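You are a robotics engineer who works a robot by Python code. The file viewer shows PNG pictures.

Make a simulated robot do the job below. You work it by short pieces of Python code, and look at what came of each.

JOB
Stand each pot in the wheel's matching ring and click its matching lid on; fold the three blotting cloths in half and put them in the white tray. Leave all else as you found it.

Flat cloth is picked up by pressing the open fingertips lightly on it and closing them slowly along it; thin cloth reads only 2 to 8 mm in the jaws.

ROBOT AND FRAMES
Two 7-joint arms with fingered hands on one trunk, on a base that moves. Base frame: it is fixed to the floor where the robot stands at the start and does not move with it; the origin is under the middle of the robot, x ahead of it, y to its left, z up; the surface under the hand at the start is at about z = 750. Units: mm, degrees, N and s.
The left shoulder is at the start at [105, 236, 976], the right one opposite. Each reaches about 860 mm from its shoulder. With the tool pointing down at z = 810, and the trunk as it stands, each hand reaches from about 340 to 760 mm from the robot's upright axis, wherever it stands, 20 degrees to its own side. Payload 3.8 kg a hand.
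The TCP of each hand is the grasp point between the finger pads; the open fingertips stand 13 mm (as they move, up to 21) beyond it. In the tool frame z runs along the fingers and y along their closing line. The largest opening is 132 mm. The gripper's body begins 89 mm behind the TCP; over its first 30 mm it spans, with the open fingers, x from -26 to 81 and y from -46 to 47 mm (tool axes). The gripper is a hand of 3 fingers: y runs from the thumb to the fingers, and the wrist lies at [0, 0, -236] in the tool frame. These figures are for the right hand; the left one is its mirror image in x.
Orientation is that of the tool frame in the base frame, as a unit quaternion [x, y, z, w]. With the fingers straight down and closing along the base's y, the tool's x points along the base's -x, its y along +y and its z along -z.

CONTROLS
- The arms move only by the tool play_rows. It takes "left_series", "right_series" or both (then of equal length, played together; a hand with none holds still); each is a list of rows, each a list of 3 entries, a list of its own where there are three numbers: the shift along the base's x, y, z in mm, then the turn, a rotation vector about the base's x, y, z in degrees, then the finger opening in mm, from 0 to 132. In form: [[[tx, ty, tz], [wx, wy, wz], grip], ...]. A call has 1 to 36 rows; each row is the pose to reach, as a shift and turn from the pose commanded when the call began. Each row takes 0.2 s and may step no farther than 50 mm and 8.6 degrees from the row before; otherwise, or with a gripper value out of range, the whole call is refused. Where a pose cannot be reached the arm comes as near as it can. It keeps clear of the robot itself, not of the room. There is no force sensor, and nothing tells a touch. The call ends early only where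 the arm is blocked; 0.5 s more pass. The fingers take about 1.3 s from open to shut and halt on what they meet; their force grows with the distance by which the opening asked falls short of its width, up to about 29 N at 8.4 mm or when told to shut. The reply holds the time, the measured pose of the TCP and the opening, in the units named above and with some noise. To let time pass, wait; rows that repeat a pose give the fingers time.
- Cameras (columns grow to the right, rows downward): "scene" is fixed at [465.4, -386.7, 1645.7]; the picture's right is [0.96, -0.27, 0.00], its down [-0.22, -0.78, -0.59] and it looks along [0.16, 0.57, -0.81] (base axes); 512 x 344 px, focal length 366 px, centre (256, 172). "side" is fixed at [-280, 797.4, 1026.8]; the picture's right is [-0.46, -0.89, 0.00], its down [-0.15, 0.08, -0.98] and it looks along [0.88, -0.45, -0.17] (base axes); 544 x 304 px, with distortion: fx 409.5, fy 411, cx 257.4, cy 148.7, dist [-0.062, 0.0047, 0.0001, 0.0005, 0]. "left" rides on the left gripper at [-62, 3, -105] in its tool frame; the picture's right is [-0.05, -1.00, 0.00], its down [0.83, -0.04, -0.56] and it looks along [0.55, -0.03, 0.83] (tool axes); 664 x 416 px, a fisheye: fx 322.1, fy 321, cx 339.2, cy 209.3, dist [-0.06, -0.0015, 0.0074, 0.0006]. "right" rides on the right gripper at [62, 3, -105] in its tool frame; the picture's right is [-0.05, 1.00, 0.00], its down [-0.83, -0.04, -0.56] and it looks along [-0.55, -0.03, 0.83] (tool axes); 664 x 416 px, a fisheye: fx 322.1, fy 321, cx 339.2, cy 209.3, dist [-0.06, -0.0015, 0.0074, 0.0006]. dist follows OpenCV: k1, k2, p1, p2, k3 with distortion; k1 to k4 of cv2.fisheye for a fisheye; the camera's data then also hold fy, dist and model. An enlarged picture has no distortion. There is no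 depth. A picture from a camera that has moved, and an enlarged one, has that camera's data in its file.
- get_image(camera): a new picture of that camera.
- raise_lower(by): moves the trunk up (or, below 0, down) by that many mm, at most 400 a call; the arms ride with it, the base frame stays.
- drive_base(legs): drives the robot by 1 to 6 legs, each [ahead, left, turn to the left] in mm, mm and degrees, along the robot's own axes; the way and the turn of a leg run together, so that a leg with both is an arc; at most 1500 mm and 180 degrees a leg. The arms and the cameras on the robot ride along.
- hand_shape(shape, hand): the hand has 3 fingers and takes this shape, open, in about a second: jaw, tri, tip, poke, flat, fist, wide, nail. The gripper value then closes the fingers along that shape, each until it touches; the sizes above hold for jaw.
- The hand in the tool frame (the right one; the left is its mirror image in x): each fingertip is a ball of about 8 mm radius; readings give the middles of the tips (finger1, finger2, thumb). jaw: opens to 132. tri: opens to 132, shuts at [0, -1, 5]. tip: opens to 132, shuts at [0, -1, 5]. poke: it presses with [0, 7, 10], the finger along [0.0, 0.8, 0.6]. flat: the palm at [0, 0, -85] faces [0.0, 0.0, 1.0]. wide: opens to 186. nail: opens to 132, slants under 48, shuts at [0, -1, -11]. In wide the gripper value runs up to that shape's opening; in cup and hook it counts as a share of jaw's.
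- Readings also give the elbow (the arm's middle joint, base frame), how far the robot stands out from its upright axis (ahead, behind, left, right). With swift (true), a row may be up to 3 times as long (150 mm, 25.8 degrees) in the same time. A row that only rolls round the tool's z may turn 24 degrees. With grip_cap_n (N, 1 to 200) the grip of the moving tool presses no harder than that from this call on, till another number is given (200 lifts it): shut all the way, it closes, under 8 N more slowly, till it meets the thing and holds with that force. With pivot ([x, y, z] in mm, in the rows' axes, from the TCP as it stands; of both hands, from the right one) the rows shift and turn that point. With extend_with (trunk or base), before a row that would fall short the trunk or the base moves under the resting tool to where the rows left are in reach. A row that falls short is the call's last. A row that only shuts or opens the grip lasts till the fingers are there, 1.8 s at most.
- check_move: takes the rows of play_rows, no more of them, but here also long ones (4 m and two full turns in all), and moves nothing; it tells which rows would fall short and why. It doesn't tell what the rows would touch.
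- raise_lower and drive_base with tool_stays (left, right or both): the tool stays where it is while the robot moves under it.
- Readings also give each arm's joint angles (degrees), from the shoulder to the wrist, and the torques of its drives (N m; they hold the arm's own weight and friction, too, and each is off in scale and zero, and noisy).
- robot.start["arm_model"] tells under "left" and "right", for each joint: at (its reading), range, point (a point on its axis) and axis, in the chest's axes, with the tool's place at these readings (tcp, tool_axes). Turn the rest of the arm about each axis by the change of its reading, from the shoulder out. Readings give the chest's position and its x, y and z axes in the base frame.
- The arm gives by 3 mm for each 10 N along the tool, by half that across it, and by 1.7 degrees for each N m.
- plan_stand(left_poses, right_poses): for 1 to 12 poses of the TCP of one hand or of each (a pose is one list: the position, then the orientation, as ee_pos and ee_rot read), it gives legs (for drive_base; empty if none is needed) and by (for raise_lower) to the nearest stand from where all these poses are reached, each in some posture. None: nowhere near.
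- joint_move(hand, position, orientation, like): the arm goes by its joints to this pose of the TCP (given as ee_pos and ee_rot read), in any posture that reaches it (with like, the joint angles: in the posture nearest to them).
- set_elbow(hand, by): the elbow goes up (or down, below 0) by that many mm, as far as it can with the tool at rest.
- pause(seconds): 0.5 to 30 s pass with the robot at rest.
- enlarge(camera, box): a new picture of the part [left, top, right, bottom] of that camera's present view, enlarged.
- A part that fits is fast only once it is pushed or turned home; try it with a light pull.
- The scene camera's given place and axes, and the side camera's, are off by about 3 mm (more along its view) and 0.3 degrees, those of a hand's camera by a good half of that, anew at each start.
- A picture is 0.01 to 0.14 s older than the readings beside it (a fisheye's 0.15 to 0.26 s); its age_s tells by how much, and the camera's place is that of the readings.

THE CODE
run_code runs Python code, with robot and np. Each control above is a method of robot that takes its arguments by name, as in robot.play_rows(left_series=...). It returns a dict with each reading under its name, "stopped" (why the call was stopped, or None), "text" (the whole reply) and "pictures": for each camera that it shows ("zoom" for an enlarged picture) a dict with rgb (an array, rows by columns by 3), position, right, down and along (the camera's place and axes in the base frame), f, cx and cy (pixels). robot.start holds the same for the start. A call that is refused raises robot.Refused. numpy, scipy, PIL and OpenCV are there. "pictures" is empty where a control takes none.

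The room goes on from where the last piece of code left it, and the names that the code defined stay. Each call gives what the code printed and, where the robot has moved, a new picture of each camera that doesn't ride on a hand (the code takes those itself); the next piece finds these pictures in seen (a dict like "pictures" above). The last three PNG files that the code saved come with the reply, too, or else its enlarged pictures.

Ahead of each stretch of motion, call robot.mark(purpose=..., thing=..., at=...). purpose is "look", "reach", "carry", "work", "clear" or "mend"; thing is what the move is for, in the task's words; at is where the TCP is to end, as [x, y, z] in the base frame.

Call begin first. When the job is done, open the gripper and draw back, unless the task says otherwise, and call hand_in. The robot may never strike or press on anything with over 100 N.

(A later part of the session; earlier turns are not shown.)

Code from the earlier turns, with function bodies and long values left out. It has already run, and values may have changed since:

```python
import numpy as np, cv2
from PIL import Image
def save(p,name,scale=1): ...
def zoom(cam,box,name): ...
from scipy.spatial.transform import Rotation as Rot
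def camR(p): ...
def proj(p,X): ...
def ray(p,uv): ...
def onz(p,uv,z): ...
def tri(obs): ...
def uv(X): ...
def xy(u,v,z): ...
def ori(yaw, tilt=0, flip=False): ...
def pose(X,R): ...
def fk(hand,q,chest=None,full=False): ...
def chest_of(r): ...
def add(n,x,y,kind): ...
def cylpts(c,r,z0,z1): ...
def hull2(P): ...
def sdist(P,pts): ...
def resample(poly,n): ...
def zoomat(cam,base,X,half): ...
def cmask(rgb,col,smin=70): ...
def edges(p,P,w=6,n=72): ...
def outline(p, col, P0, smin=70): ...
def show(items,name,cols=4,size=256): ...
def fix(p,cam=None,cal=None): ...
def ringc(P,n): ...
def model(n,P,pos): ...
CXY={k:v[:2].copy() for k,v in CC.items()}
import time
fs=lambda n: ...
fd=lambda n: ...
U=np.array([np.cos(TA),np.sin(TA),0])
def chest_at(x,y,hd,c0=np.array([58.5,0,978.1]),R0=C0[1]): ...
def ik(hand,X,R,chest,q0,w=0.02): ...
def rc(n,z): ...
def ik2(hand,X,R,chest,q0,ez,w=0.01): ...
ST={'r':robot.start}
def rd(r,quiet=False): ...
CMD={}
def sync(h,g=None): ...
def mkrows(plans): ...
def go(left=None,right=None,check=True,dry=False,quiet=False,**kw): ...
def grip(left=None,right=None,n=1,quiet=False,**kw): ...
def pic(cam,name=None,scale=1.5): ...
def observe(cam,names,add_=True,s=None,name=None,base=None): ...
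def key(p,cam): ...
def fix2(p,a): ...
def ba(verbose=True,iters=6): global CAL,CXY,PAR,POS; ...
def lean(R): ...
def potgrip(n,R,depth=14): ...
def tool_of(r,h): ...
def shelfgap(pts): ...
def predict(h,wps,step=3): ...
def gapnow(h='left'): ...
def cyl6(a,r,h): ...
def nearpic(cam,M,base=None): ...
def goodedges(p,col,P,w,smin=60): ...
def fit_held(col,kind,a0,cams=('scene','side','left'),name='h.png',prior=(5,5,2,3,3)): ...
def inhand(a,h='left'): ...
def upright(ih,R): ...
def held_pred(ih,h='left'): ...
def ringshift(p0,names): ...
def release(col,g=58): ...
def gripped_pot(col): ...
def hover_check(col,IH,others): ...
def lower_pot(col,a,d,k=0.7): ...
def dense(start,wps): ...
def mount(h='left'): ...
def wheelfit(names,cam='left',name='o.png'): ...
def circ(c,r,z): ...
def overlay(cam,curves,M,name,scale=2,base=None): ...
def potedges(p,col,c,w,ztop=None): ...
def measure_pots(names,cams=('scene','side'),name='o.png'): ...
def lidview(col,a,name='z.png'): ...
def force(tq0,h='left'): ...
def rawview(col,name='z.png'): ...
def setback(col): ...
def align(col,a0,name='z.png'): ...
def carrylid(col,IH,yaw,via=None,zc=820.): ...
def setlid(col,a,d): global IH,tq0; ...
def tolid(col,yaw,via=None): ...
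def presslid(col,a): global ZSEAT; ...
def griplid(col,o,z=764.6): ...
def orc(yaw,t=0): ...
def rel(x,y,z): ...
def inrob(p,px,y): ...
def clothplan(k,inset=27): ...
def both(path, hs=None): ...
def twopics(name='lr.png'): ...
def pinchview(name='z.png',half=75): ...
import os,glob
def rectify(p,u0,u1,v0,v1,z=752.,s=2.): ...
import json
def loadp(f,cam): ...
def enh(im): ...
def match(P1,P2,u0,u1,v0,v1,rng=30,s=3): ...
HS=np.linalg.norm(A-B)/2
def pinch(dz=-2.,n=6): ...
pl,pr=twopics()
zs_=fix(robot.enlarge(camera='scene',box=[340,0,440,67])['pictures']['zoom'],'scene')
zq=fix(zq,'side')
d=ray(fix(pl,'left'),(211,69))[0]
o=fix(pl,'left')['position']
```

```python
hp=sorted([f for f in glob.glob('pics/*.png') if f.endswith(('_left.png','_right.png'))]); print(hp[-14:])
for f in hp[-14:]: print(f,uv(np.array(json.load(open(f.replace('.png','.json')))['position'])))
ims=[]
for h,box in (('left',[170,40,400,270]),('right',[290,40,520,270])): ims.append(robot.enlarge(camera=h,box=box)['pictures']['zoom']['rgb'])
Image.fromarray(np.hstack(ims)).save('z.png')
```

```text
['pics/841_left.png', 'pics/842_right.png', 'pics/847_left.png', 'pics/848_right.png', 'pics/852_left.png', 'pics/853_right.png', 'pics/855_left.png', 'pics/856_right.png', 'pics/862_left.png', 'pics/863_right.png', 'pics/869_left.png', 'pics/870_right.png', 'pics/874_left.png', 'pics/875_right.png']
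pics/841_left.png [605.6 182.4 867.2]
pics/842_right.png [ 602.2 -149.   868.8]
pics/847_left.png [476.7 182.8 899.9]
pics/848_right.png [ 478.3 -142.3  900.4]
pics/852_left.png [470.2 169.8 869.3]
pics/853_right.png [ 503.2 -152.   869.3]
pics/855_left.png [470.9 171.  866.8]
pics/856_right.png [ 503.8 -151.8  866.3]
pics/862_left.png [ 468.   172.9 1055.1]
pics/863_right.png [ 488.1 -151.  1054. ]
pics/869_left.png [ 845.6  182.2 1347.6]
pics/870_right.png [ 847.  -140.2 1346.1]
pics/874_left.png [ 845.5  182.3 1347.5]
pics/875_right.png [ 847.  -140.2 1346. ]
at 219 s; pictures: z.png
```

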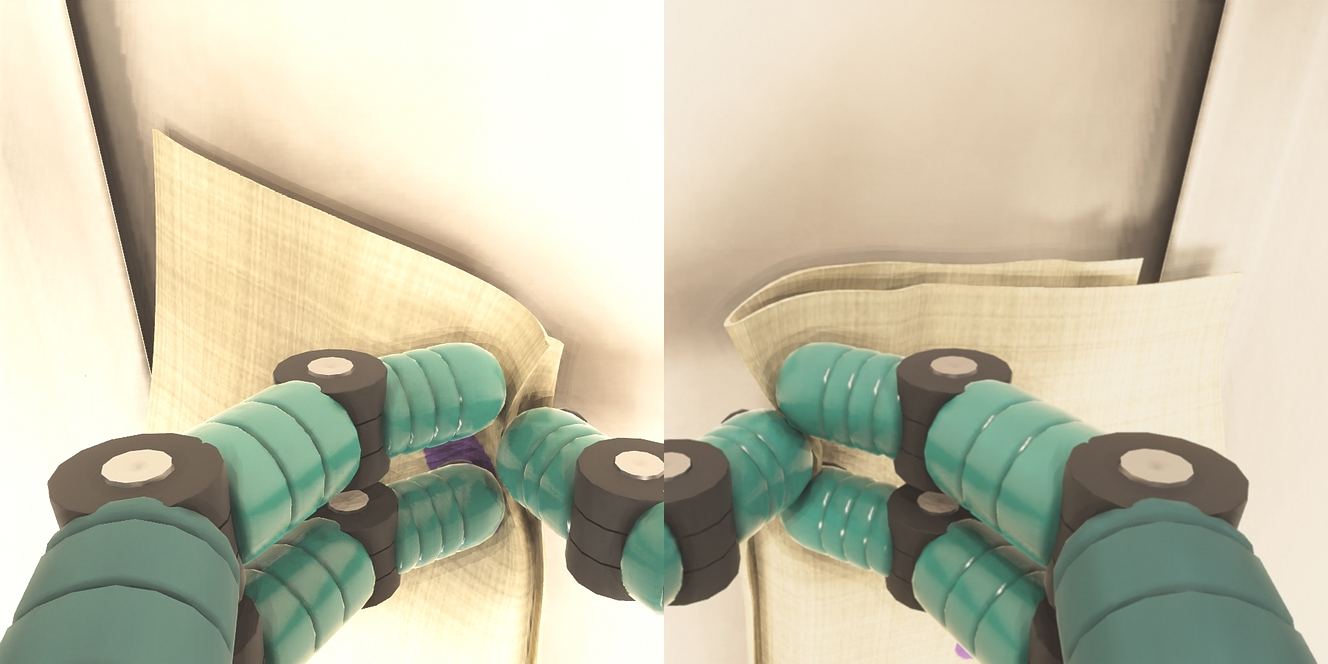

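```python
La=loadp('pics/855_left.png','left'); Ra=loadp('pics/856_right.png','right'); Lb=loadp('pics/852_left.png','left'); Rb_=loadp('pics/853_right.png','right')
for nm,P,px in (('L pinched',La,[(110,100),(357,143),(581,163)]),('R pinched',Ra,[(1247-664,147),(990-664,125),(769-664,147)]),('L before',Lb,[(88,109),(340,124),(591,167)]),('R before',Rb_,[(1259-664,143),(1003-664,117),(760-664,157)])):
    Q=onz(P,px,752); print(nm,uv(Q),np.linalg.norm(np.diff(Q,axis=0),axis=1))
Lc=loadp('pics/862_left.png','left'); Rc=loadp('pics/863_right.png','right')
Image.fromarray(np.hstack([cv2.resize(Lc['rgb'][30:230,240:440],(600,600),interpolation=cv2.INTER_CUBIC),cv2.resize(Rc['rgb'][30:230,240:440],(600,600),interpolation=cv2.INTER_CUBIC)])).save('z.png')
```

```text
L pinched [[362.8 138.7 752. ]
 [480.9 127.1 752. ]
 [595.2 142.6 752. ]] [118.6 115.4]
R pinched [[ 374.7 -118.2  752. ]
 [ 503.4 -114.8  752. ]
 [ 608.  -109.4  752. ]] [128.7 104.8]
L before [[343.9 132.2 752. ]
 [473.7 131.6 752. ]
 [609.4 140.3 752. ]] [129.8 136.1]
R before [[ 363.1 -121.1  752. ]
 [ 498.8 -117.3  752. ]
 [ 620.5 -103.4  752. ]] [135.8 122.4]
at 219 s; pictures: z.png
```

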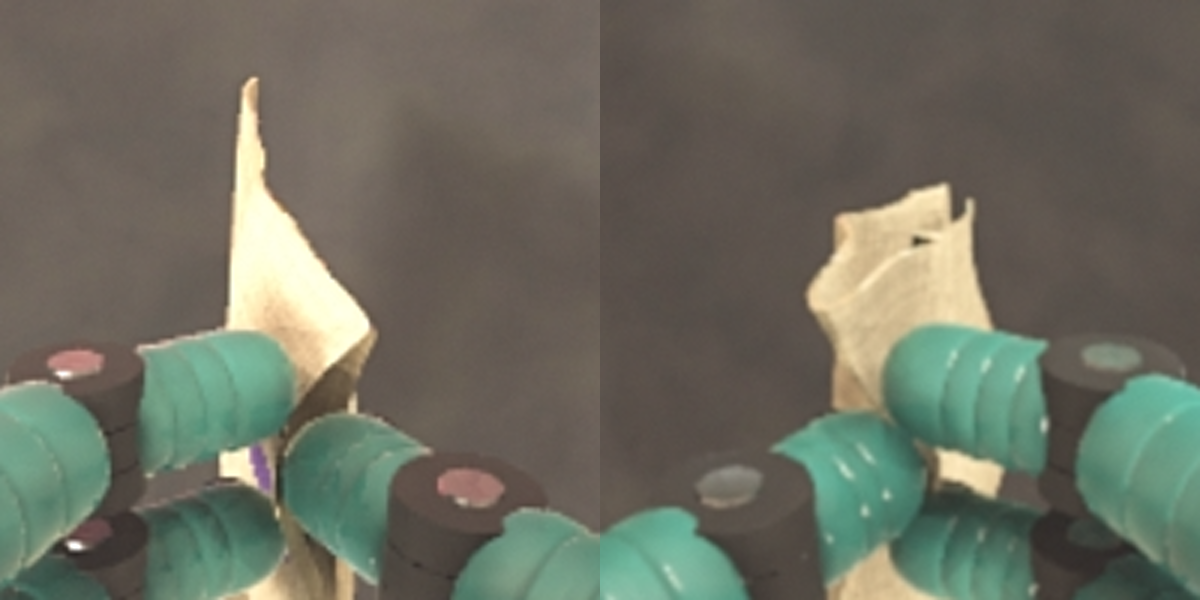

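```python
mv=both([(938,22,1262,17.8,62,0,80,12),(905,22,1224,17.8,50,0,90,15),(868,22,1196,17.8,37,0,90,15),(812,22,1180,17.8,25,0,80,0)])
go(**mv); pl,pr=twopics()
save(robot.enlarge(camera='scene',box=[250,0,450,134])['pictures']['zoom'],'z.png',1.5)
```

```text
t 223.1 stopped None base [146.6, 65.7, 17.7] chest [132.7, 60.7, 1179.4]
  left [735.4, 364.2, 1182.0] [0.79, -0.574, 0.127, -0.175] w 8.2 q [110.8, 37.5, -66.0, 56.1, -99.6, 90.2, 42.1] elbow uv [ 492.3  297.8 1293.9]
  right [797.9, 174.5, 1180.1] [0.789, -0.574, 0.13, -0.176] w 6.5 q [111.2, 36.1, -66.6, 54.9, 80.3, -89.8, -137.8] elbow uv [ 490.1 -255.  1296.8]
  err left [-0.5  0.1  2. ] [0.  0.  0.2]
  err right [1.  0.2 0.1] [-0.1 -0.3  0.1]
at 224 s; pictures: scene, side, lr.png, z.png
```

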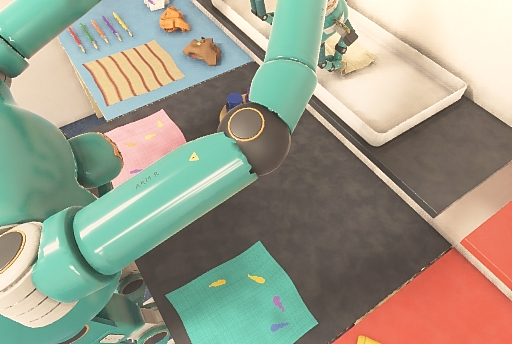

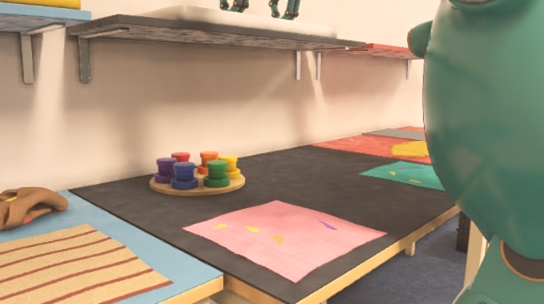

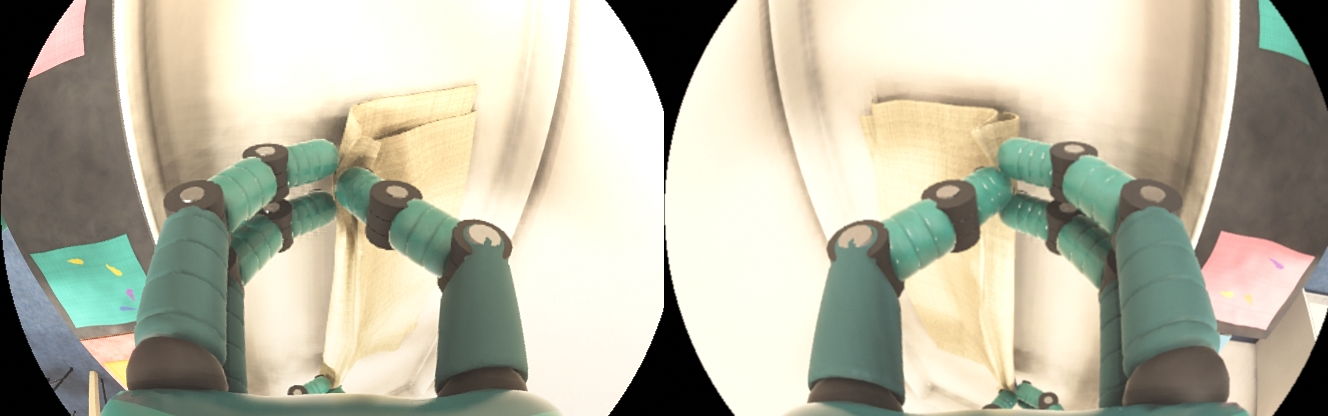

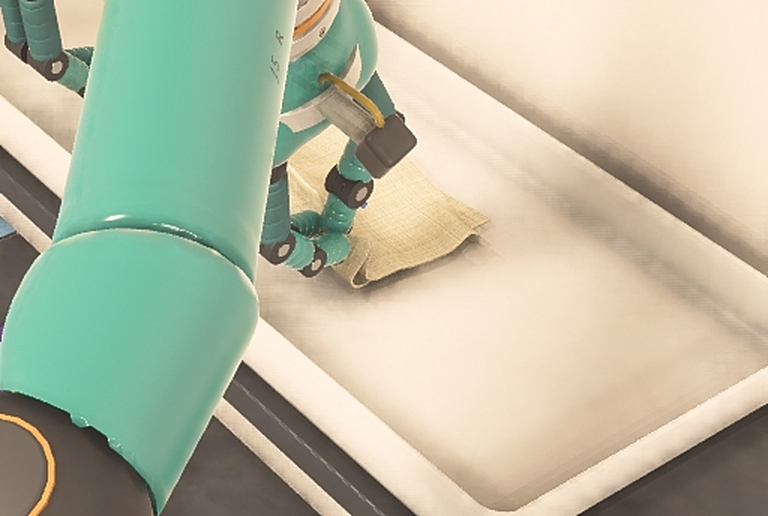

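```python
print(uv(onz(fix(pl,'left'),[(476,84),(477,110),(355,103)],1145)),uv(onz(fix(pr,'right'),[(873-664,103),(861-664,116),(1018-664,115)],1145)))
ims=[]
for h,box in (('left',[290,40,520,270]),('right',[170,40,400,270])): ims.append(robot.enlarge(camera=h,box=box)['pictures']['zoom']['rgb'])
Image.fromarray(np.hstack(ims)).save('z.png')
```

```text
[[ 919.7  161.2 1145. ]
 [ 925.4  143.5 1145. ]
 [ 834.9  148.6 1145. ]] [[ 914.6 -102.1 1145. ]
 [ 929.   -93.4 1145. ]
 [ 820.6  -98.3 1145. ]]
at 226 s; pictures: z.png
```

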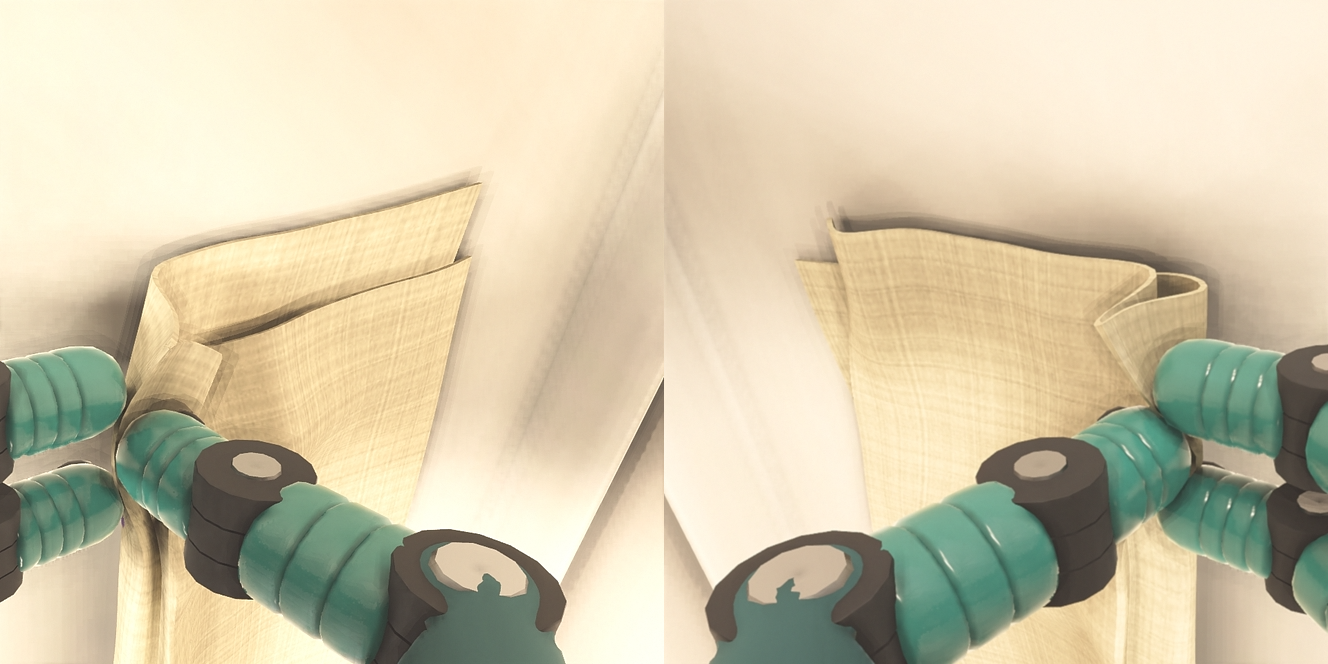

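```python
print(HS, CMD)
z=robot.enlarge(camera='scene',box=[250,0,450,134])
save(z['pictures']['zoom'],'z.png',1)
L,R=twopics()
```

```text
99.68011336269637 {'left': [array([ 735.9,  364.1, 1180. ]), Rotation.from_matrix(array([[ 0.3, -0.9,  0.4],
                            [-1. , -0.3,  0.1],
                            [ 0. , -0.4, -0.9]])), 0], 'right': [array([ 796.9,  174.3, 1180. ]), Rotation.from_matrix(array([[ 0.3, -0.9,  0.4],
                            [-1. , -0.3,  0.1],
                            [ 0. , -0.4, -0.9]])), 0]}
at 226 s; pictures: z.png, lr.png
```

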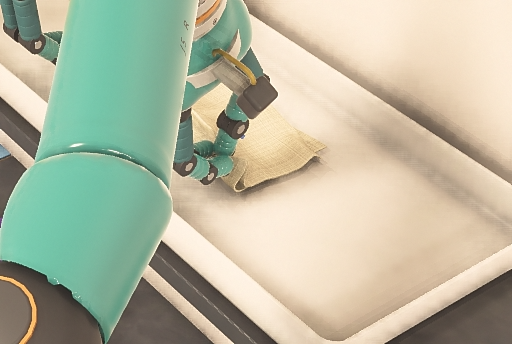

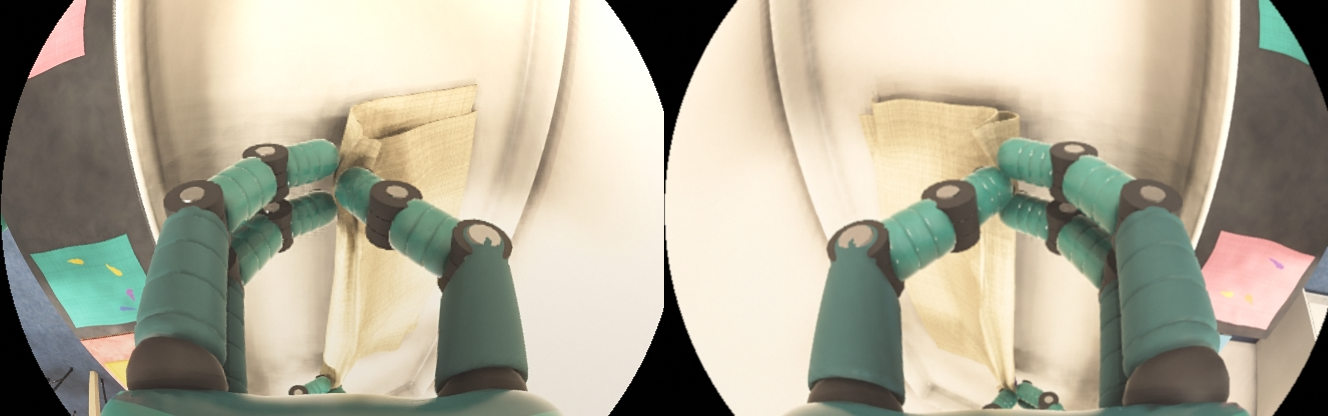

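```python
robot.mark(purpose='carry',thing='cream blotting cloth',at=[float(a) for a in xy(786,22,1178)])
r=go(**both([(786,22,1178,17.8,12,0,60,0)]))
z=robot.enlarge(camera='scene',box=[250,0,450,134])
save(z['pictures']['zoom'],'z.png',1)
L,R=twopics()
```

```text
t 228.0 stopped None base [146.6, 65.7, 17.7] chest [132.8, 60.5, 1179.4]
  left [710.5, 356.4, 1179.8] [0.802, -0.587, 0.061, -0.085] w 8.1 q [113.9, 30.7, -65.7, 39.3, -93.3, 100.5, 33.1] elbow uv [ 491.9  258.6 1304.8]
  right [773.8, 166.2, 1178.6] [0.805, -0.584, 0.064, -0.086] w 6.4 q [114.1, 29.6, -65.5, 38.9, 86.1, -100.2, -146.2] elbow uv [ 493.5 -213.5 1305.2]
  err left [-0.7  0.3  1.8] [ 0.1  0.  -0.2]
  err right [ 1.7 -0.1  0.6] [-0.  -0.3  0.3]
at 228 s; pictures: scene, side, z.png, lr.png
```

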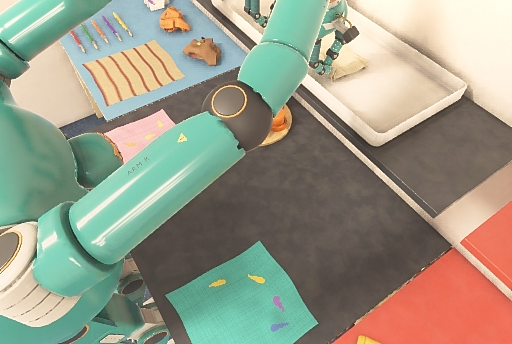

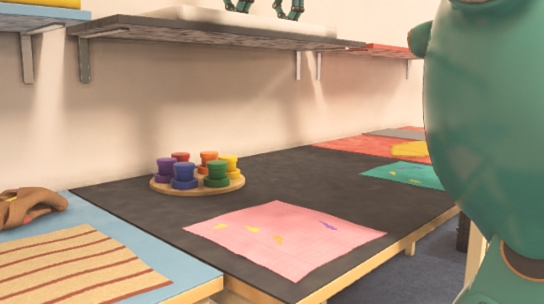

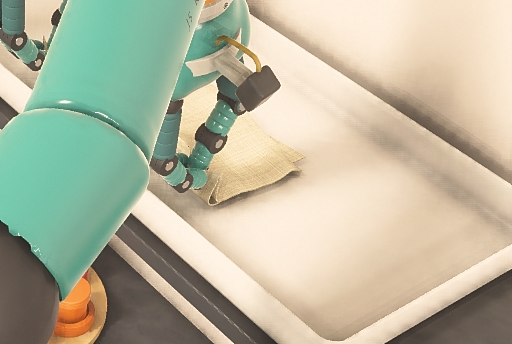

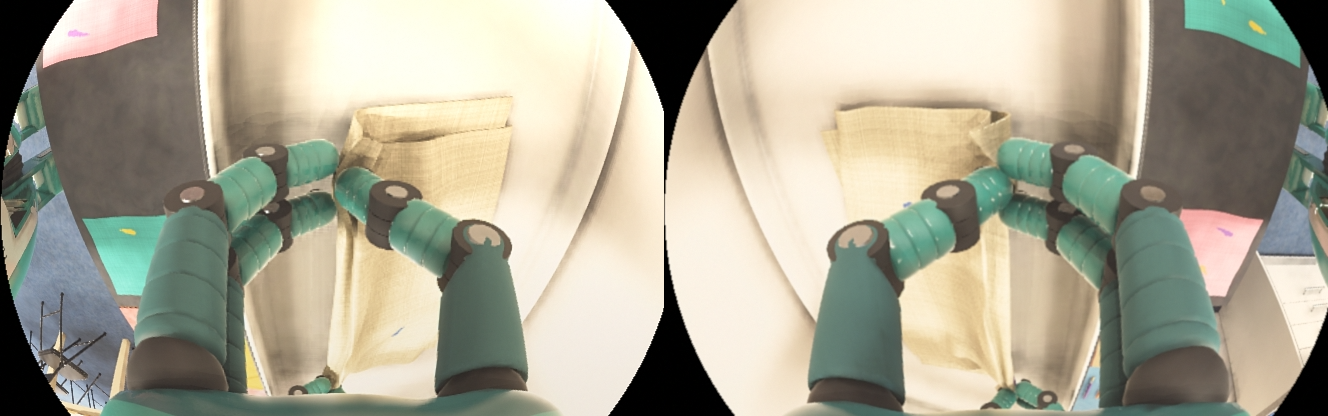

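```python
Lf=fix(L,'left'); Rf=fix(R,'right')
r=ST['r']
Rt=Rot.from_quat(r['left_ee_rot']); P=np.array(r['left_ee_pos'])
def intool(px,x):
    d=ray(Lf,px); d=np.asarray(d).reshape(-1)[-3:]
    o=Rt.inv().apply(Lf['position']-P); d=Rt.inv().apply(d); t=(x-o[0])/d[0]; return o+t*d
for n,px,x in (('dist',(266,151),-22),('mid',(193,194),-23),('tip',(322,155),-12),('thdist',(397,192),-10),('thmid',(486,234),-11)):
    q=intool(px,x); print(n,q.round(1),uv(P+Rt.apply(q)).round(1))
for px in ((512,97),(511,127)): print('L',uv(onz(Lf,px,1145)).round(0))
for px in ((836-664,111),(822-664,130)): print('R',uv(onz(Rf,px,1145)).round(0))
for zz in (1145,1160,1175): print(zz,uv(onz(Lf,(357,112),zz)).round(0),uv(onz(Rf,(1011-664,113),zz)).round(0))
```

```text
dist [-22.   24.6 -13.3] [ 758.6  144.2 1187.7]
mid [-23.   38.2 -43. ] [ 739.2  145.2 1214. ]
tip [-12.    7.1   7.2] [ 780.1  134.2 1171.3]
thdist [-10.  -19.2 -15.6] [ 801.   132.1 1199. ]
thmid [-11.  -43.3 -39. ] [ 819.7  132.9 1227. ]
L [[ 893.  159. 1145.]]
L [[ 898.  140. 1145.]]
R [[ 888. -107. 1145.]]
R [[ 904.  -96. 1145.]]
1145 [[ 801.  144. 1145.]] [[ 789. -101. 1145.]]
1160 [[ 796.  148. 1160.]] [[ 786. -105. 1160.]]
1175 [[ 792.  153. 1175.]] [[ 783. -110. 1175.]]
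at 228 s; pictures: none, as the robot has not moved
```

```python
robot.mark(purpose='clear',thing='cream blotting cloth',at=[float(a) for a in xy(770,22,1240)])
r=go(**both([(785,22,1176,17.8,7,26,6,0)]),dry=True)
```

```text
25 rows: every row is in reach
left fingertips at the last pose, as now bent (base frame): [[699.0, 364.0, 1173.0], [707.0, 342.0, 1172.0], [717.0, 358.0, 1176.0]]
right fingertips at the last pose, as now bent (base frame): [[770.0, 153.0, 1172.0], [764.0, 176.0, 1172.0], [777.0, 167.0, 1175.0]]
at 228 s; pictures: scene, side
```

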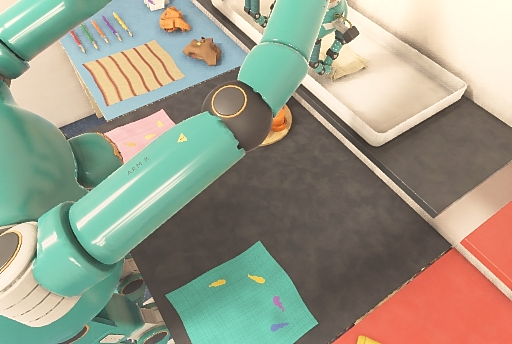

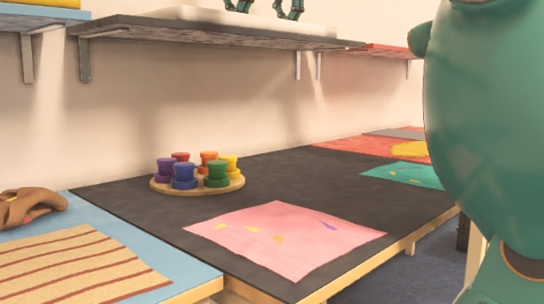

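```python
r=go(**both([(785,22,1176,17.8,8,26,35,0),(783,22,1186,17.8,8,30,30,3),(770,22,1235,17.8,14,32,100,0)]))
z=robot.enlarge(camera='scene',box=[250,0,450,134])
save(z['pictures']['zoom'],'z.png',1)
L,R=twopics()
```

```text
t 230.5 stopped None base [146.6, 65.7, 17.7] chest [132.7, 60.7, 1179.4]
  left [694.4, 351.9, 1236.0] [0.803, -0.584, 0.072, -0.099] w 31.4 q [119.0, 32.5, -65.0, 40.1, -92.4, 104.1, 34.1] elbow uv [ 481.6  259.4 1332.9]
  right [757.2, 162.1, 1234.8] [0.803, -0.582, 0.073, -0.1] w 30.9 q [118.8, 30.9, -63.3, 38.9, 85.7, -104.4, -145.9] elbow uv [ 483.8 -216.1 1332.7]
  err left [-1.5  0.7  1. ] [ 0.  -0.1  0.1]
  err right [ 0.3  0.7 -0.2] [ 0.  -0.2  0.3]
at 231 s; pictures: scene, side, z.png, lr.png
```

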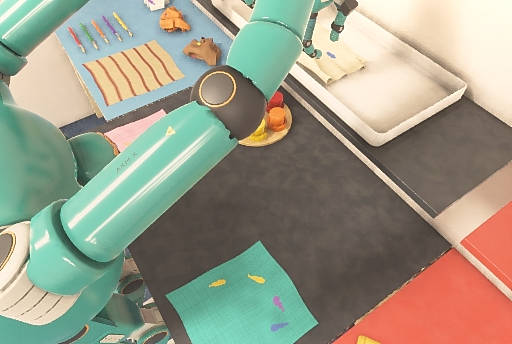

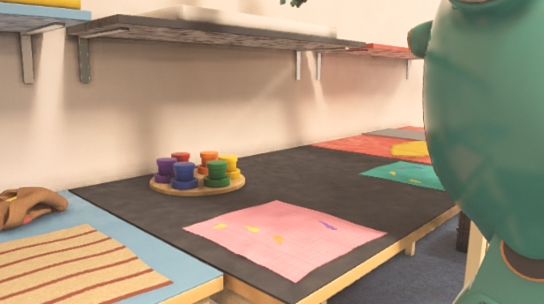

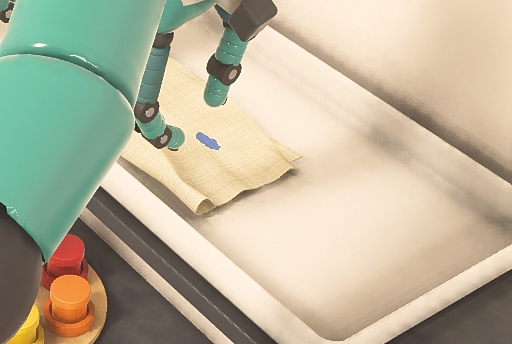

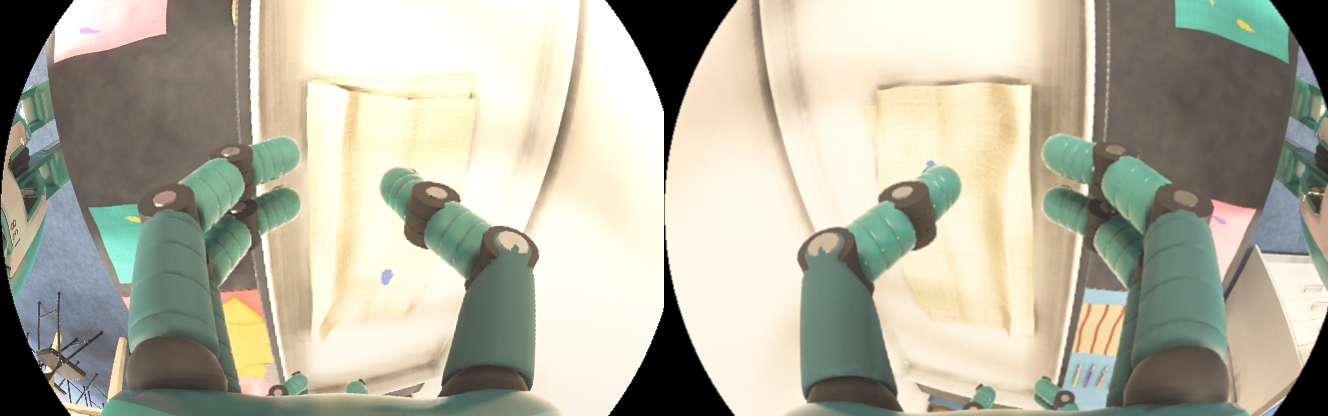

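```python
Lf=fix(L,'left'); Rf=fix(R,'right')
for px in ((308,80),(472,73),(477,99)): print('L',uv(onz(Lf,px,1146)).round(0))
for px in ((877-664,87),(864-664,107),(1031-664,85)): print('R',uv(onz(Rf,px,1146)).round(0))
print(ST['r']['text'])
z=robot.enlarge(camera='side',box=[200,150,544,304])['pictures']['zoom']; save(z,'z.png',2)
print(CXY)
```

```text
L [[ 771.  150. 1146.]]
L [[ 892.  163. 1146.]]
L [[ 901.  143. 1146.]]
R [[ 884. -106. 1146.]]
R [[ 900.  -91. 1146.]]
R [[ 774. -102. 1146.]]
time: 230.5
left_ee_pos: [694.4, 351.9, 1236.0]
left_ee_rot: [0.803, -0.584, 0.072, -0.099]
left_width: 31.4
left_shape: jaw
left_fingertips: [[-11.7, 23.4, 5.0], [11.2, 24.4, 4.2], [0.0, -25.0, 3.9]]
left_joint angles: [119.0, 32.5, -65.0, 40.1, -92.4, 104.1, 34.1]
left_joint torques: [17.24, 5.01, 3.11, 0.37, -0.07, -0.15, 0.0]
left_elbow: [379.3, 394.2, 1332.9]
right_ee_pos: [757.2, 162.1, 1234.8]
right_ee_rot: [0.803, -0.582, 0.073, -0.1]
right_width: 30.9
right_shape: jaw
right_fingertips: [[11.6, 23.3, 4.3], [-12.0, 24.2, 5.1], [0.1, -25.6, 4.0]]
right_joint angles: [118.8, 30.9, -63.3, 38.9, 85.7, -104.4, -145.9]
right_joint torques: [19.97, 2.63, 3.36, 0.63, 0.13, 0.08, -0.06]
right_elbow: [526.7, -57.9, 1332.7]
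left joints allow a turn about the tool's z of: [200.0, -140.0]
right joints allow a turn about the tool's z of: [320.0, -20.0]
trunk travel left (down, up): [-476.0, 6.0]
robot x, y, heading: [146.6, 65.7, 17.7]
stands out: [668.0, 280.0, 315.0, 312.0]
chest position: [132.7, 60.7, 1179.4]
chest axes: [[0.9411, 0.3031, -0.1497], [-0.3065, 0.9519, 0.0], [0.1425, 0.0459, 0.9887]]
{'p_fl': array([410.6, 596.8]), 'p_fr': array([484. , 356.3]), 'p_nr': array([222.1, 279.7]), 'p_nl': array([149.2, 519.8]), 'c_nl': array([241.4, 234.1]), 'c_nr': array([314.7,  -6.2]), 'c_fr': array([576. ,  70.6]), 'c_fl': array([503.1, 310.8]), 't_nl': array([333.4, -51.7]), 't_nr': array([ 406.8, -291.5]), 't_fr': array([ 668.7, -215.2]), 't_fl': array([594.6,  25.1])}
at 231 s; pictures: z.png
```

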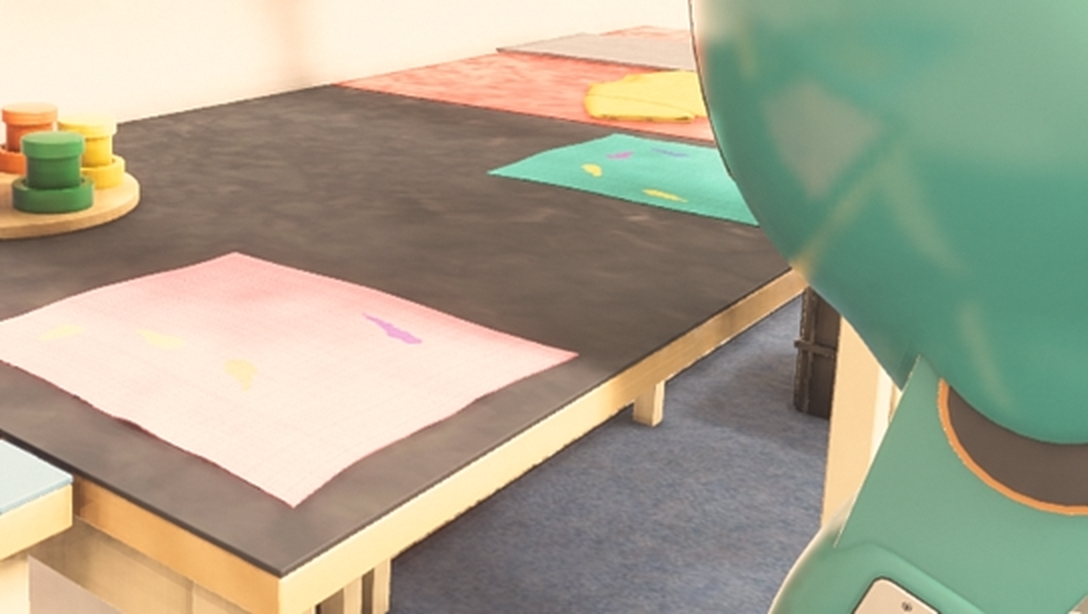

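```python
z['cam']='side'; zf=fix(z,'side')
print(z['rgb'].shape)
print('corner',uv(onz(zf,(280/2,575/2),750)).round(0), 'front',uv(onz(zf,(790/2,268/2),750)).round(0))
for px in ((390,580),(375,590),(360,590),(345,600),(320,605)):
    print(px,[uv(onz(zf,(px[0]/2,px[1]/2),zz)).round(0).tolist() for zz in (700,680,660,640,600)])
print('far leg foot',uv(onz(zf,(650/2,425/2),0)).round(0))
s=robot.enlarge(camera='scene',box=[0,200,214,344])['pictures']['zoom']; s['cam']='scene'; save(s,'z.png',2)
s2=robot.enlarge(camera='side',box=[240,230,372,304])['pictures']['zoom']; save(s2,'z2.png',2)
```

```text
(307, 544, 3)
corner [[270. 494. 750.]] front [[271. -61. 750.]]
(390, 580) [[[284.0, 397.0, 700.0]], [[303.0, 369.0, 680.0]], [[322.0, 342.0, 660.0]], [[341.0, 314.0, 640.0]], [[379.0, 258.0, 600.0]]]
(375, 590) [[[284.0, 409.0, 700.0]], [[303.0, 382.0, 680.0]], [[322.0, 355.0, 660.0]], [[341.0, 328.0, 640.0]], [[379.0, 274.0, 600.0]]]
(360, 590) [[[289.0, 414.0, 700.0]], [[308.0, 387.0, 680.0]], [[328.0, 360.0, 660.0]], [[347.0, 333.0, 640.0]], [[386.0, 280.0, 600.0]]]
(345, 600) [[[289.0, 425.0, 700.0]], [[308.0, 399.0, 680.0]], [[328.0, 373.0, 660.0]], [[347.0, 347.0, 640.0]], [[385.0, 295.0, 600.0]]]
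(320, 605) [[[295.0, 436.0, 700.0]], [[314.0, 411.0, 680.0]], [[334.0, 385.0, 660.0]], [[353.0, 360.0, 640.0]], [[393.0, 309.0, 600.0]]]
far leg foot [[  912. -1358.     0.]]
at 231 s; pictures: z.png, z2.png
```

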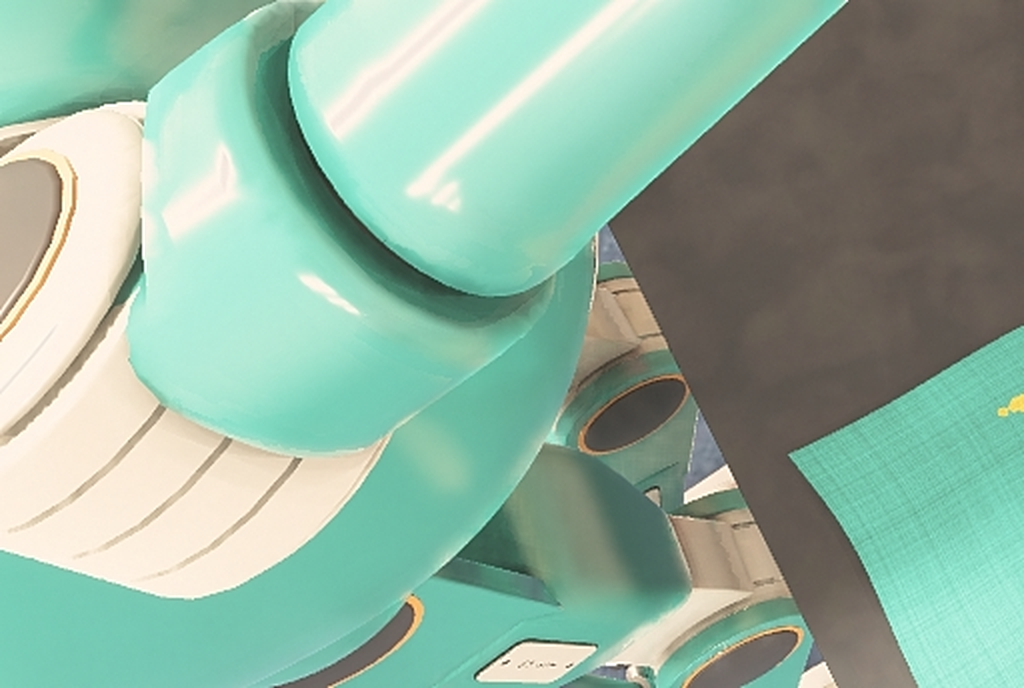

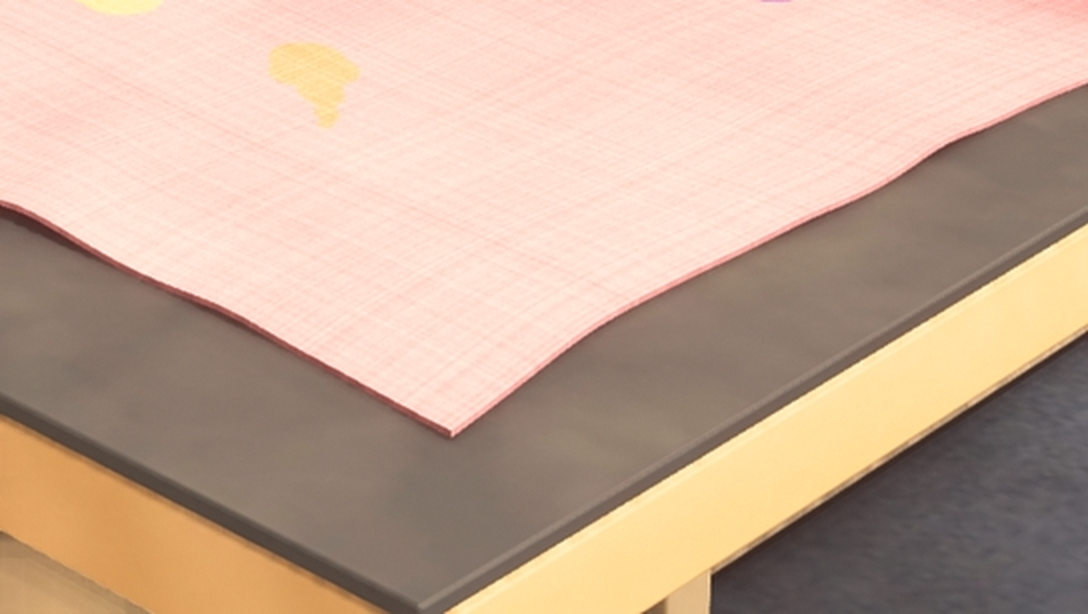

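```python
print(robot.start.keys())
print(robot.start['text'][:1500])
P0=robot.start['pictures']
print(P0.keys())
save(P0['scene'],'z.png',2)
a=robot.enlarge(camera='left',box=[0,60,160,300])['pictures']['zoom']; b=robot.enlarge(camera='right',box=[504,60,664,300])['pictures']['zoom']
Image.fromarray(np.hstack([a['rgb'],b['rgb']])).save('z2.png')
import os; print(sorted(os.listdir('.')))
```

```text
dict_keys(['stopped', 'text', 'time', 'left_ee_pos', 'left_ee_rot', 'left_width', 'left_shape', 'left_fingertips', 'left_joint angles', 'left_joint torques', 'left_elbow', 'right_ee_pos', 'right_ee_rot', 'right_width', 'right_shape', 'right_fingertips', 'right_joint angles', 'right_joint torques', 'right_elbow', 'trunk travel left (down, up)', 'robot x, y, heading', 'stands out', 'chest position', 'chest axes', 'pictures', 'arm_model'])
time: 0.0
left_ee_pos: [406.3, 321.8, 949.3]
left_ee_rot: [0.0, 1.0, 0.0, 0.001]
left_width: 131.9
left_shape: jaw
left_fingertips: [[-11.9, 74.6, 5.3], [11.5, 73.4, 4.7], [0.9, -75.4, 3.7]]
left_joint angles: [102.0, 96.4, -30.0, 116.7, -63.5, 115.2, -34.4]
left_joint torques: [7.71, 6.24, 4.7, -1.4, 0.05, 0.0, -0.01]
left_elbow: [235.1, 524.2, 1047.9]
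right_ee_pos: [369.4, -34.7, 919.5]
right_ee_rot: [0.0, 1.0, 0.0, 0.002]
right_width: 132.2
right_shape: jaw
right_fingertips: [[12.8, 74.1, 5.2], [-12.3, 74.4, 5.4], [0.4, -74.7, 4.8]]
right_joint angles: [123.4, 43.6, -46.0, 117.7, 109.6, -114.2, 16.9]
right_joint torques: [15.69, 1.9, 5.57, -0.34, 0.22, -0.02, 0.0]
right_elbow: [422.0, -300.4, 1023.0]
trunk travel left (down, up): [-275.0, 207.0]
robot x, y, heading: [1.4, -2.2, -0.0]
stands out: [493.0, 294.0, 593.0, 368.0]
chest position: [59.5, -0.6, 978.1]
chest axes: [[0.8296, 0.0, -0.5584], [0.0, 1.0, 0.0], [0.5584, 0.0, 0.8296]]
dict_keys(['scene', 'right', 'left', 'side'])
['.link', '.mark', '.new', '.shown', 'cc.png', 'h.png', 'l.png', 'l0.png', 'lr.png', 'lr0.png', 'now.json', 'o.png', 'o1.png', 'o2.png', 'o_right.png', 'o_rings.png', 'o_scene.png', 'o_side.png', 'pics', 'printed.txt', 'r.png', 'r0.png', 's0.png', 'z.png', 'z0.png', 'z2.png', 'za.png', 'zb.png', 'zc.png', 'zl.png', 'zl2.png', 'zl3.png', 'zs.png', 'zs2.png', 'zsb.png', 'zsc.png', 'zsh.png', 'zsl.png', 'zt.png', 'zt2.png', 'zt3.png', 'zt4.png', 'zt5.png', 'zw.png', 'zw2.png', 'zwl.png', 'zwr.png']
at 231 s; pictures: z.png, z2.png
```

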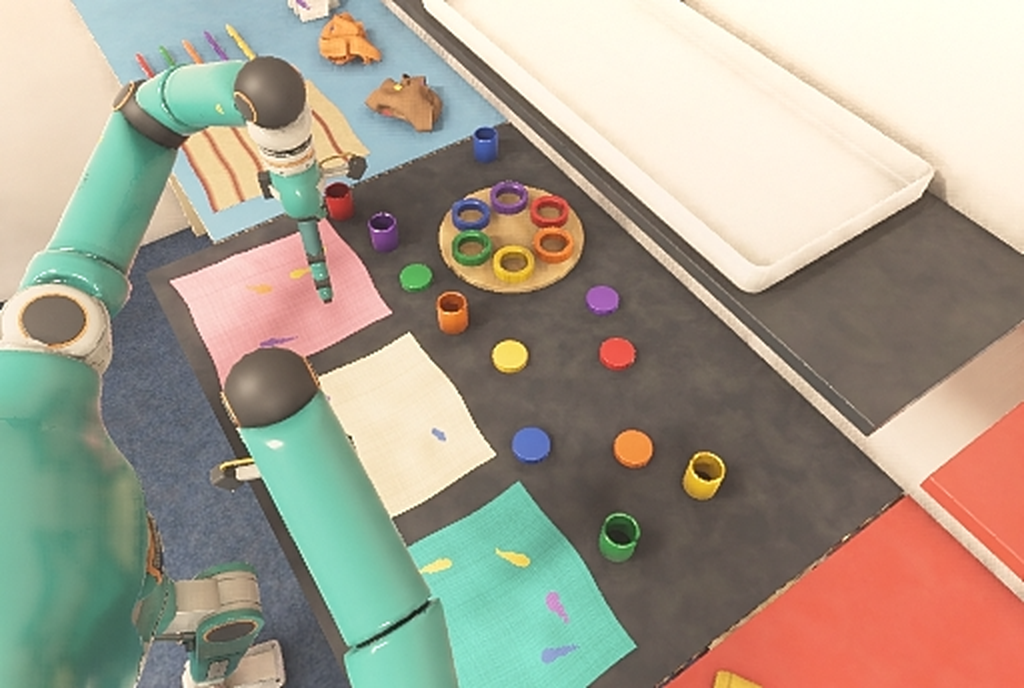

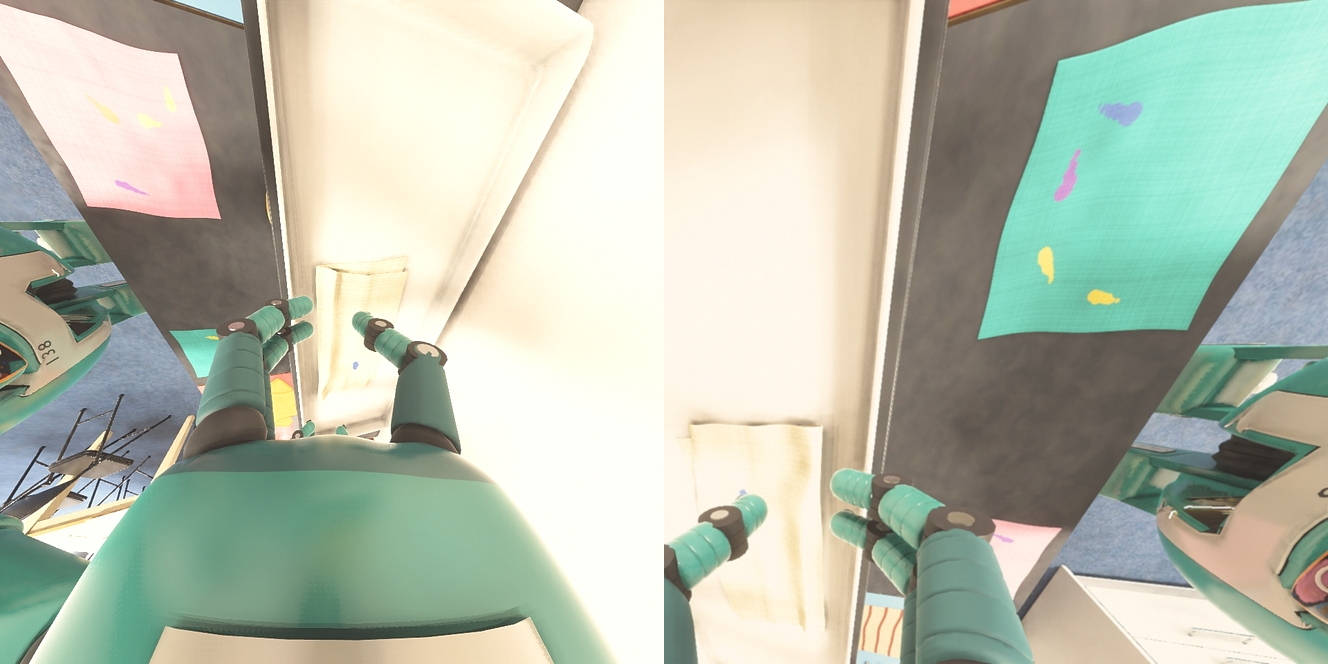

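```python
s0=dict(P0['scene']); s0['cam']='scene'; s0f=fix(s0,'scene')
for px,zz in (((280,645),40),((215,570),450),((215,570),550)): print(onz(s0f,(px[0]/2,px[1]/2),zz).round(0))
A,B,yw=clothplan('p'); print(uv(A),uv(B),yw)
robot.mark(purpose='reach',thing='pink blotting cloth',at=[float(A[0]),float(A[1]),760.])
r=rd(robot.drive_base(legs=[[0,150,0]]))
sync('left');sync('right')
b=r['robot x, y, heading']; print(uv(np.array([b[0],b[1],0])),b[2])
L,R=twopics()
```

```text
[[112. 131.  40.]]
[[110. 147. 450.]]
[[140. 102. 550.]]
[436.7 419.    0. ] [433.8 221.8   0. ] 16.939173955951688
t 232.9 stopped None base [99.4, 205.4, 17.9] chest [85.9, 202.8, 1179.0]
  left [649.6, 492.8, 1236.0] [0.803, -0.584, 0.072, -0.098] w 31.4 q [118.9, 32.5, -65.0, 40.3, -92.4, 104.1, 34.2] elbow uv [ 481.8  410.4 1336.6]
  right [712.5, 304.0, 1234.4] [0.804, -0.583, 0.072, -0.099] w 30.9 q [118.8, 30.8, -63.3, 38.8, 85.8, -104.4, -145.9] elbow uv [ 483.7  -67.9 1335.2]
[157.4 165.2   0. ] 17.9
at 233 s; pictures: scene, side, lr.png
```

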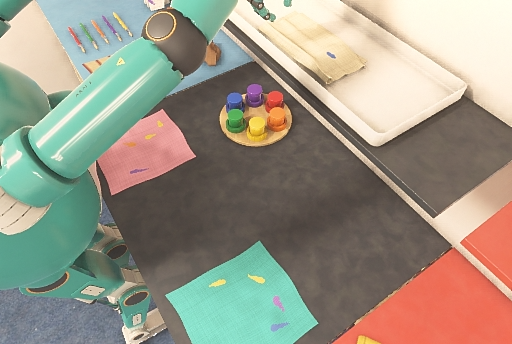

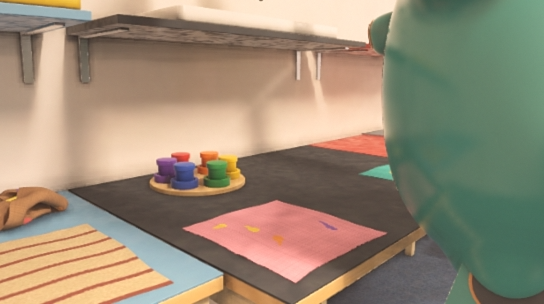

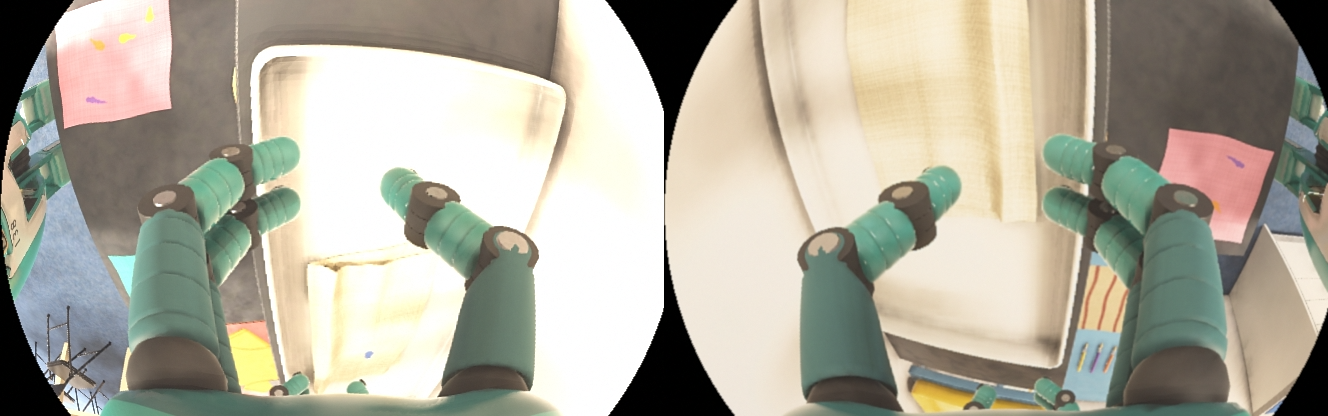

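```python
s=robot.enlarge(camera='scene',box=[80,100,214,200])['pictures']['zoom']; s['cam']='scene'; sf=fix(s,'scene')
im=np.asarray(s['rgb']).astype(np.uint8).copy(); import cv2
for k in ('nl','nr','fl','fr'):
    q=proj(sf,np.r_[CXY['p_'+k],752])[0]; cv2.circle(im,(int(q[0]),int(q[1])),4,(0,255,255),1)
Image.fromarray(im).resize((im.shape[1]*2,im.shape[0]*2),Image.LANCZOS).save('z.png')
m=uv((A+B)/2); HS=np.linalg.norm(A-B)/2+0.5; print(m,HS)
print(uv((CMD['left'][0]+CMD['right'][0])/2))
path=[(610,200,1225,17.8,14,32,220,70),(470,300,980,yw,4,32,220,80),(m[0],m[1],815,yw,-1.5,32,160,0)]
go(**both(path),dry=True)
w=both(path)
for h in w: predict(h,w[h],3)
```

```text
[435.2 320.4   0. ] 99.09121211686211
[ 770.2  171.1 1235.2]
19 rows: every row is in reach
left fingertips at the last pose, as now bent (base frame): [[261.0, 537.0, 810.0], [268.0, 514.0, 810.0], [312.0, 540.0, 810.0]]
right fingertips at the last pose, as now bent (base frame): [[325.0, 324.0, 811.0], [318.0, 347.0, 811.0], [368.0, 350.0, 811.0]]
[ 769.1  270.6 1236. ] [119.  32. -65.  40. -92. 104.  34.] 0.0 elbow [ 480.7  407.6 1334.4] gap 248
[ 691.2  284.6 1230.6] [114.  47. -61.  74. -86. 107.  54.] 0.0 elbow [ 469.2  495.  1326. ] gap 264
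[ 583.2  318.7 1176.7] [106.  62. -56. 108. -77. 105.  71.] 0.0 elbow [ 435.6  580.6 1301.8] gap 282
[ 522.1  362.5 1069.6] [ 92.  74. -57. 128. -79.  95.  75.] 0.0 elbow [ 395.   642.4 1258.2] gap 254
[472.  397.9 964. ] [ 77.  81. -63. 139. -90.  85.  75.] 0.0 elbow [ 355.5  678.5 1221.3] gap 242
[448.  412.9 868.6] [  65.   79.  -71.  139. -104.   77.   75.] 0.0 elbow [ 346.8  685.6 1176. ] gap 247
[437.  419.3 816.3] [  59.   76.  -75.  135. -112.   74.   74.] 0.0 elbow [ 344.2  684.9 1148. ] gap 258
[436.7 419.5 815. ] [  59.   76.  -75.  135. -112.   74.   74.] 0.0 elbow [ 344.1  684.9 1147.3] gap 258
[ 771.3   71.6 1234.4] [ 119.   31.  -63.   38.   86. -104. -147.] 0.0 elbow [ 482.3  -64.3 1332.1] gap 246
[ 692.9   85.9 1229.8] [ 115.   41.  -59.   71.   92. -108. -125.] 0.0 elbow [ 478.8 -130.2 1324.4] gap 258
[ 583.3  120.1 1177.8] [ 110.   45.  -57.   99.   99. -107.  -99.] 0.0 elbow [ 479.9 -155.  1305.4] gap 248
[ 520.9  163.9 1070.7] [103.  38. -62. 112.  96. -99. -83.] 0.0 elbow [ 499.6 -130.4 1254.6] gap 206
[469.5 199.5 965. ] [ 95.  29. -71. 116.  87. -93. -73.] 0.0 elbow [ 509.9  -94.  1191.8] gap 174
[445.1 214.6 869.1] [ 87.  23. -80. 113.  77. -87. -72.] 0.0 elbow [ 504.6  -77.  1130.2] gap 173
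[434.  221.2 816.3] [ 82.  20. -84. 109.  73. -83. -73.] 0.0 elbow [ 496.6  -69.1 1097.2] gap 183
[433.7 221.3 815. ] [ 82.  20. -85. 108.  72. -83. -73.] 0.0 elbow [ 496.3  -68.9 1096.3] gap 183
at 233 s; pictures: scene, side, z.png
```

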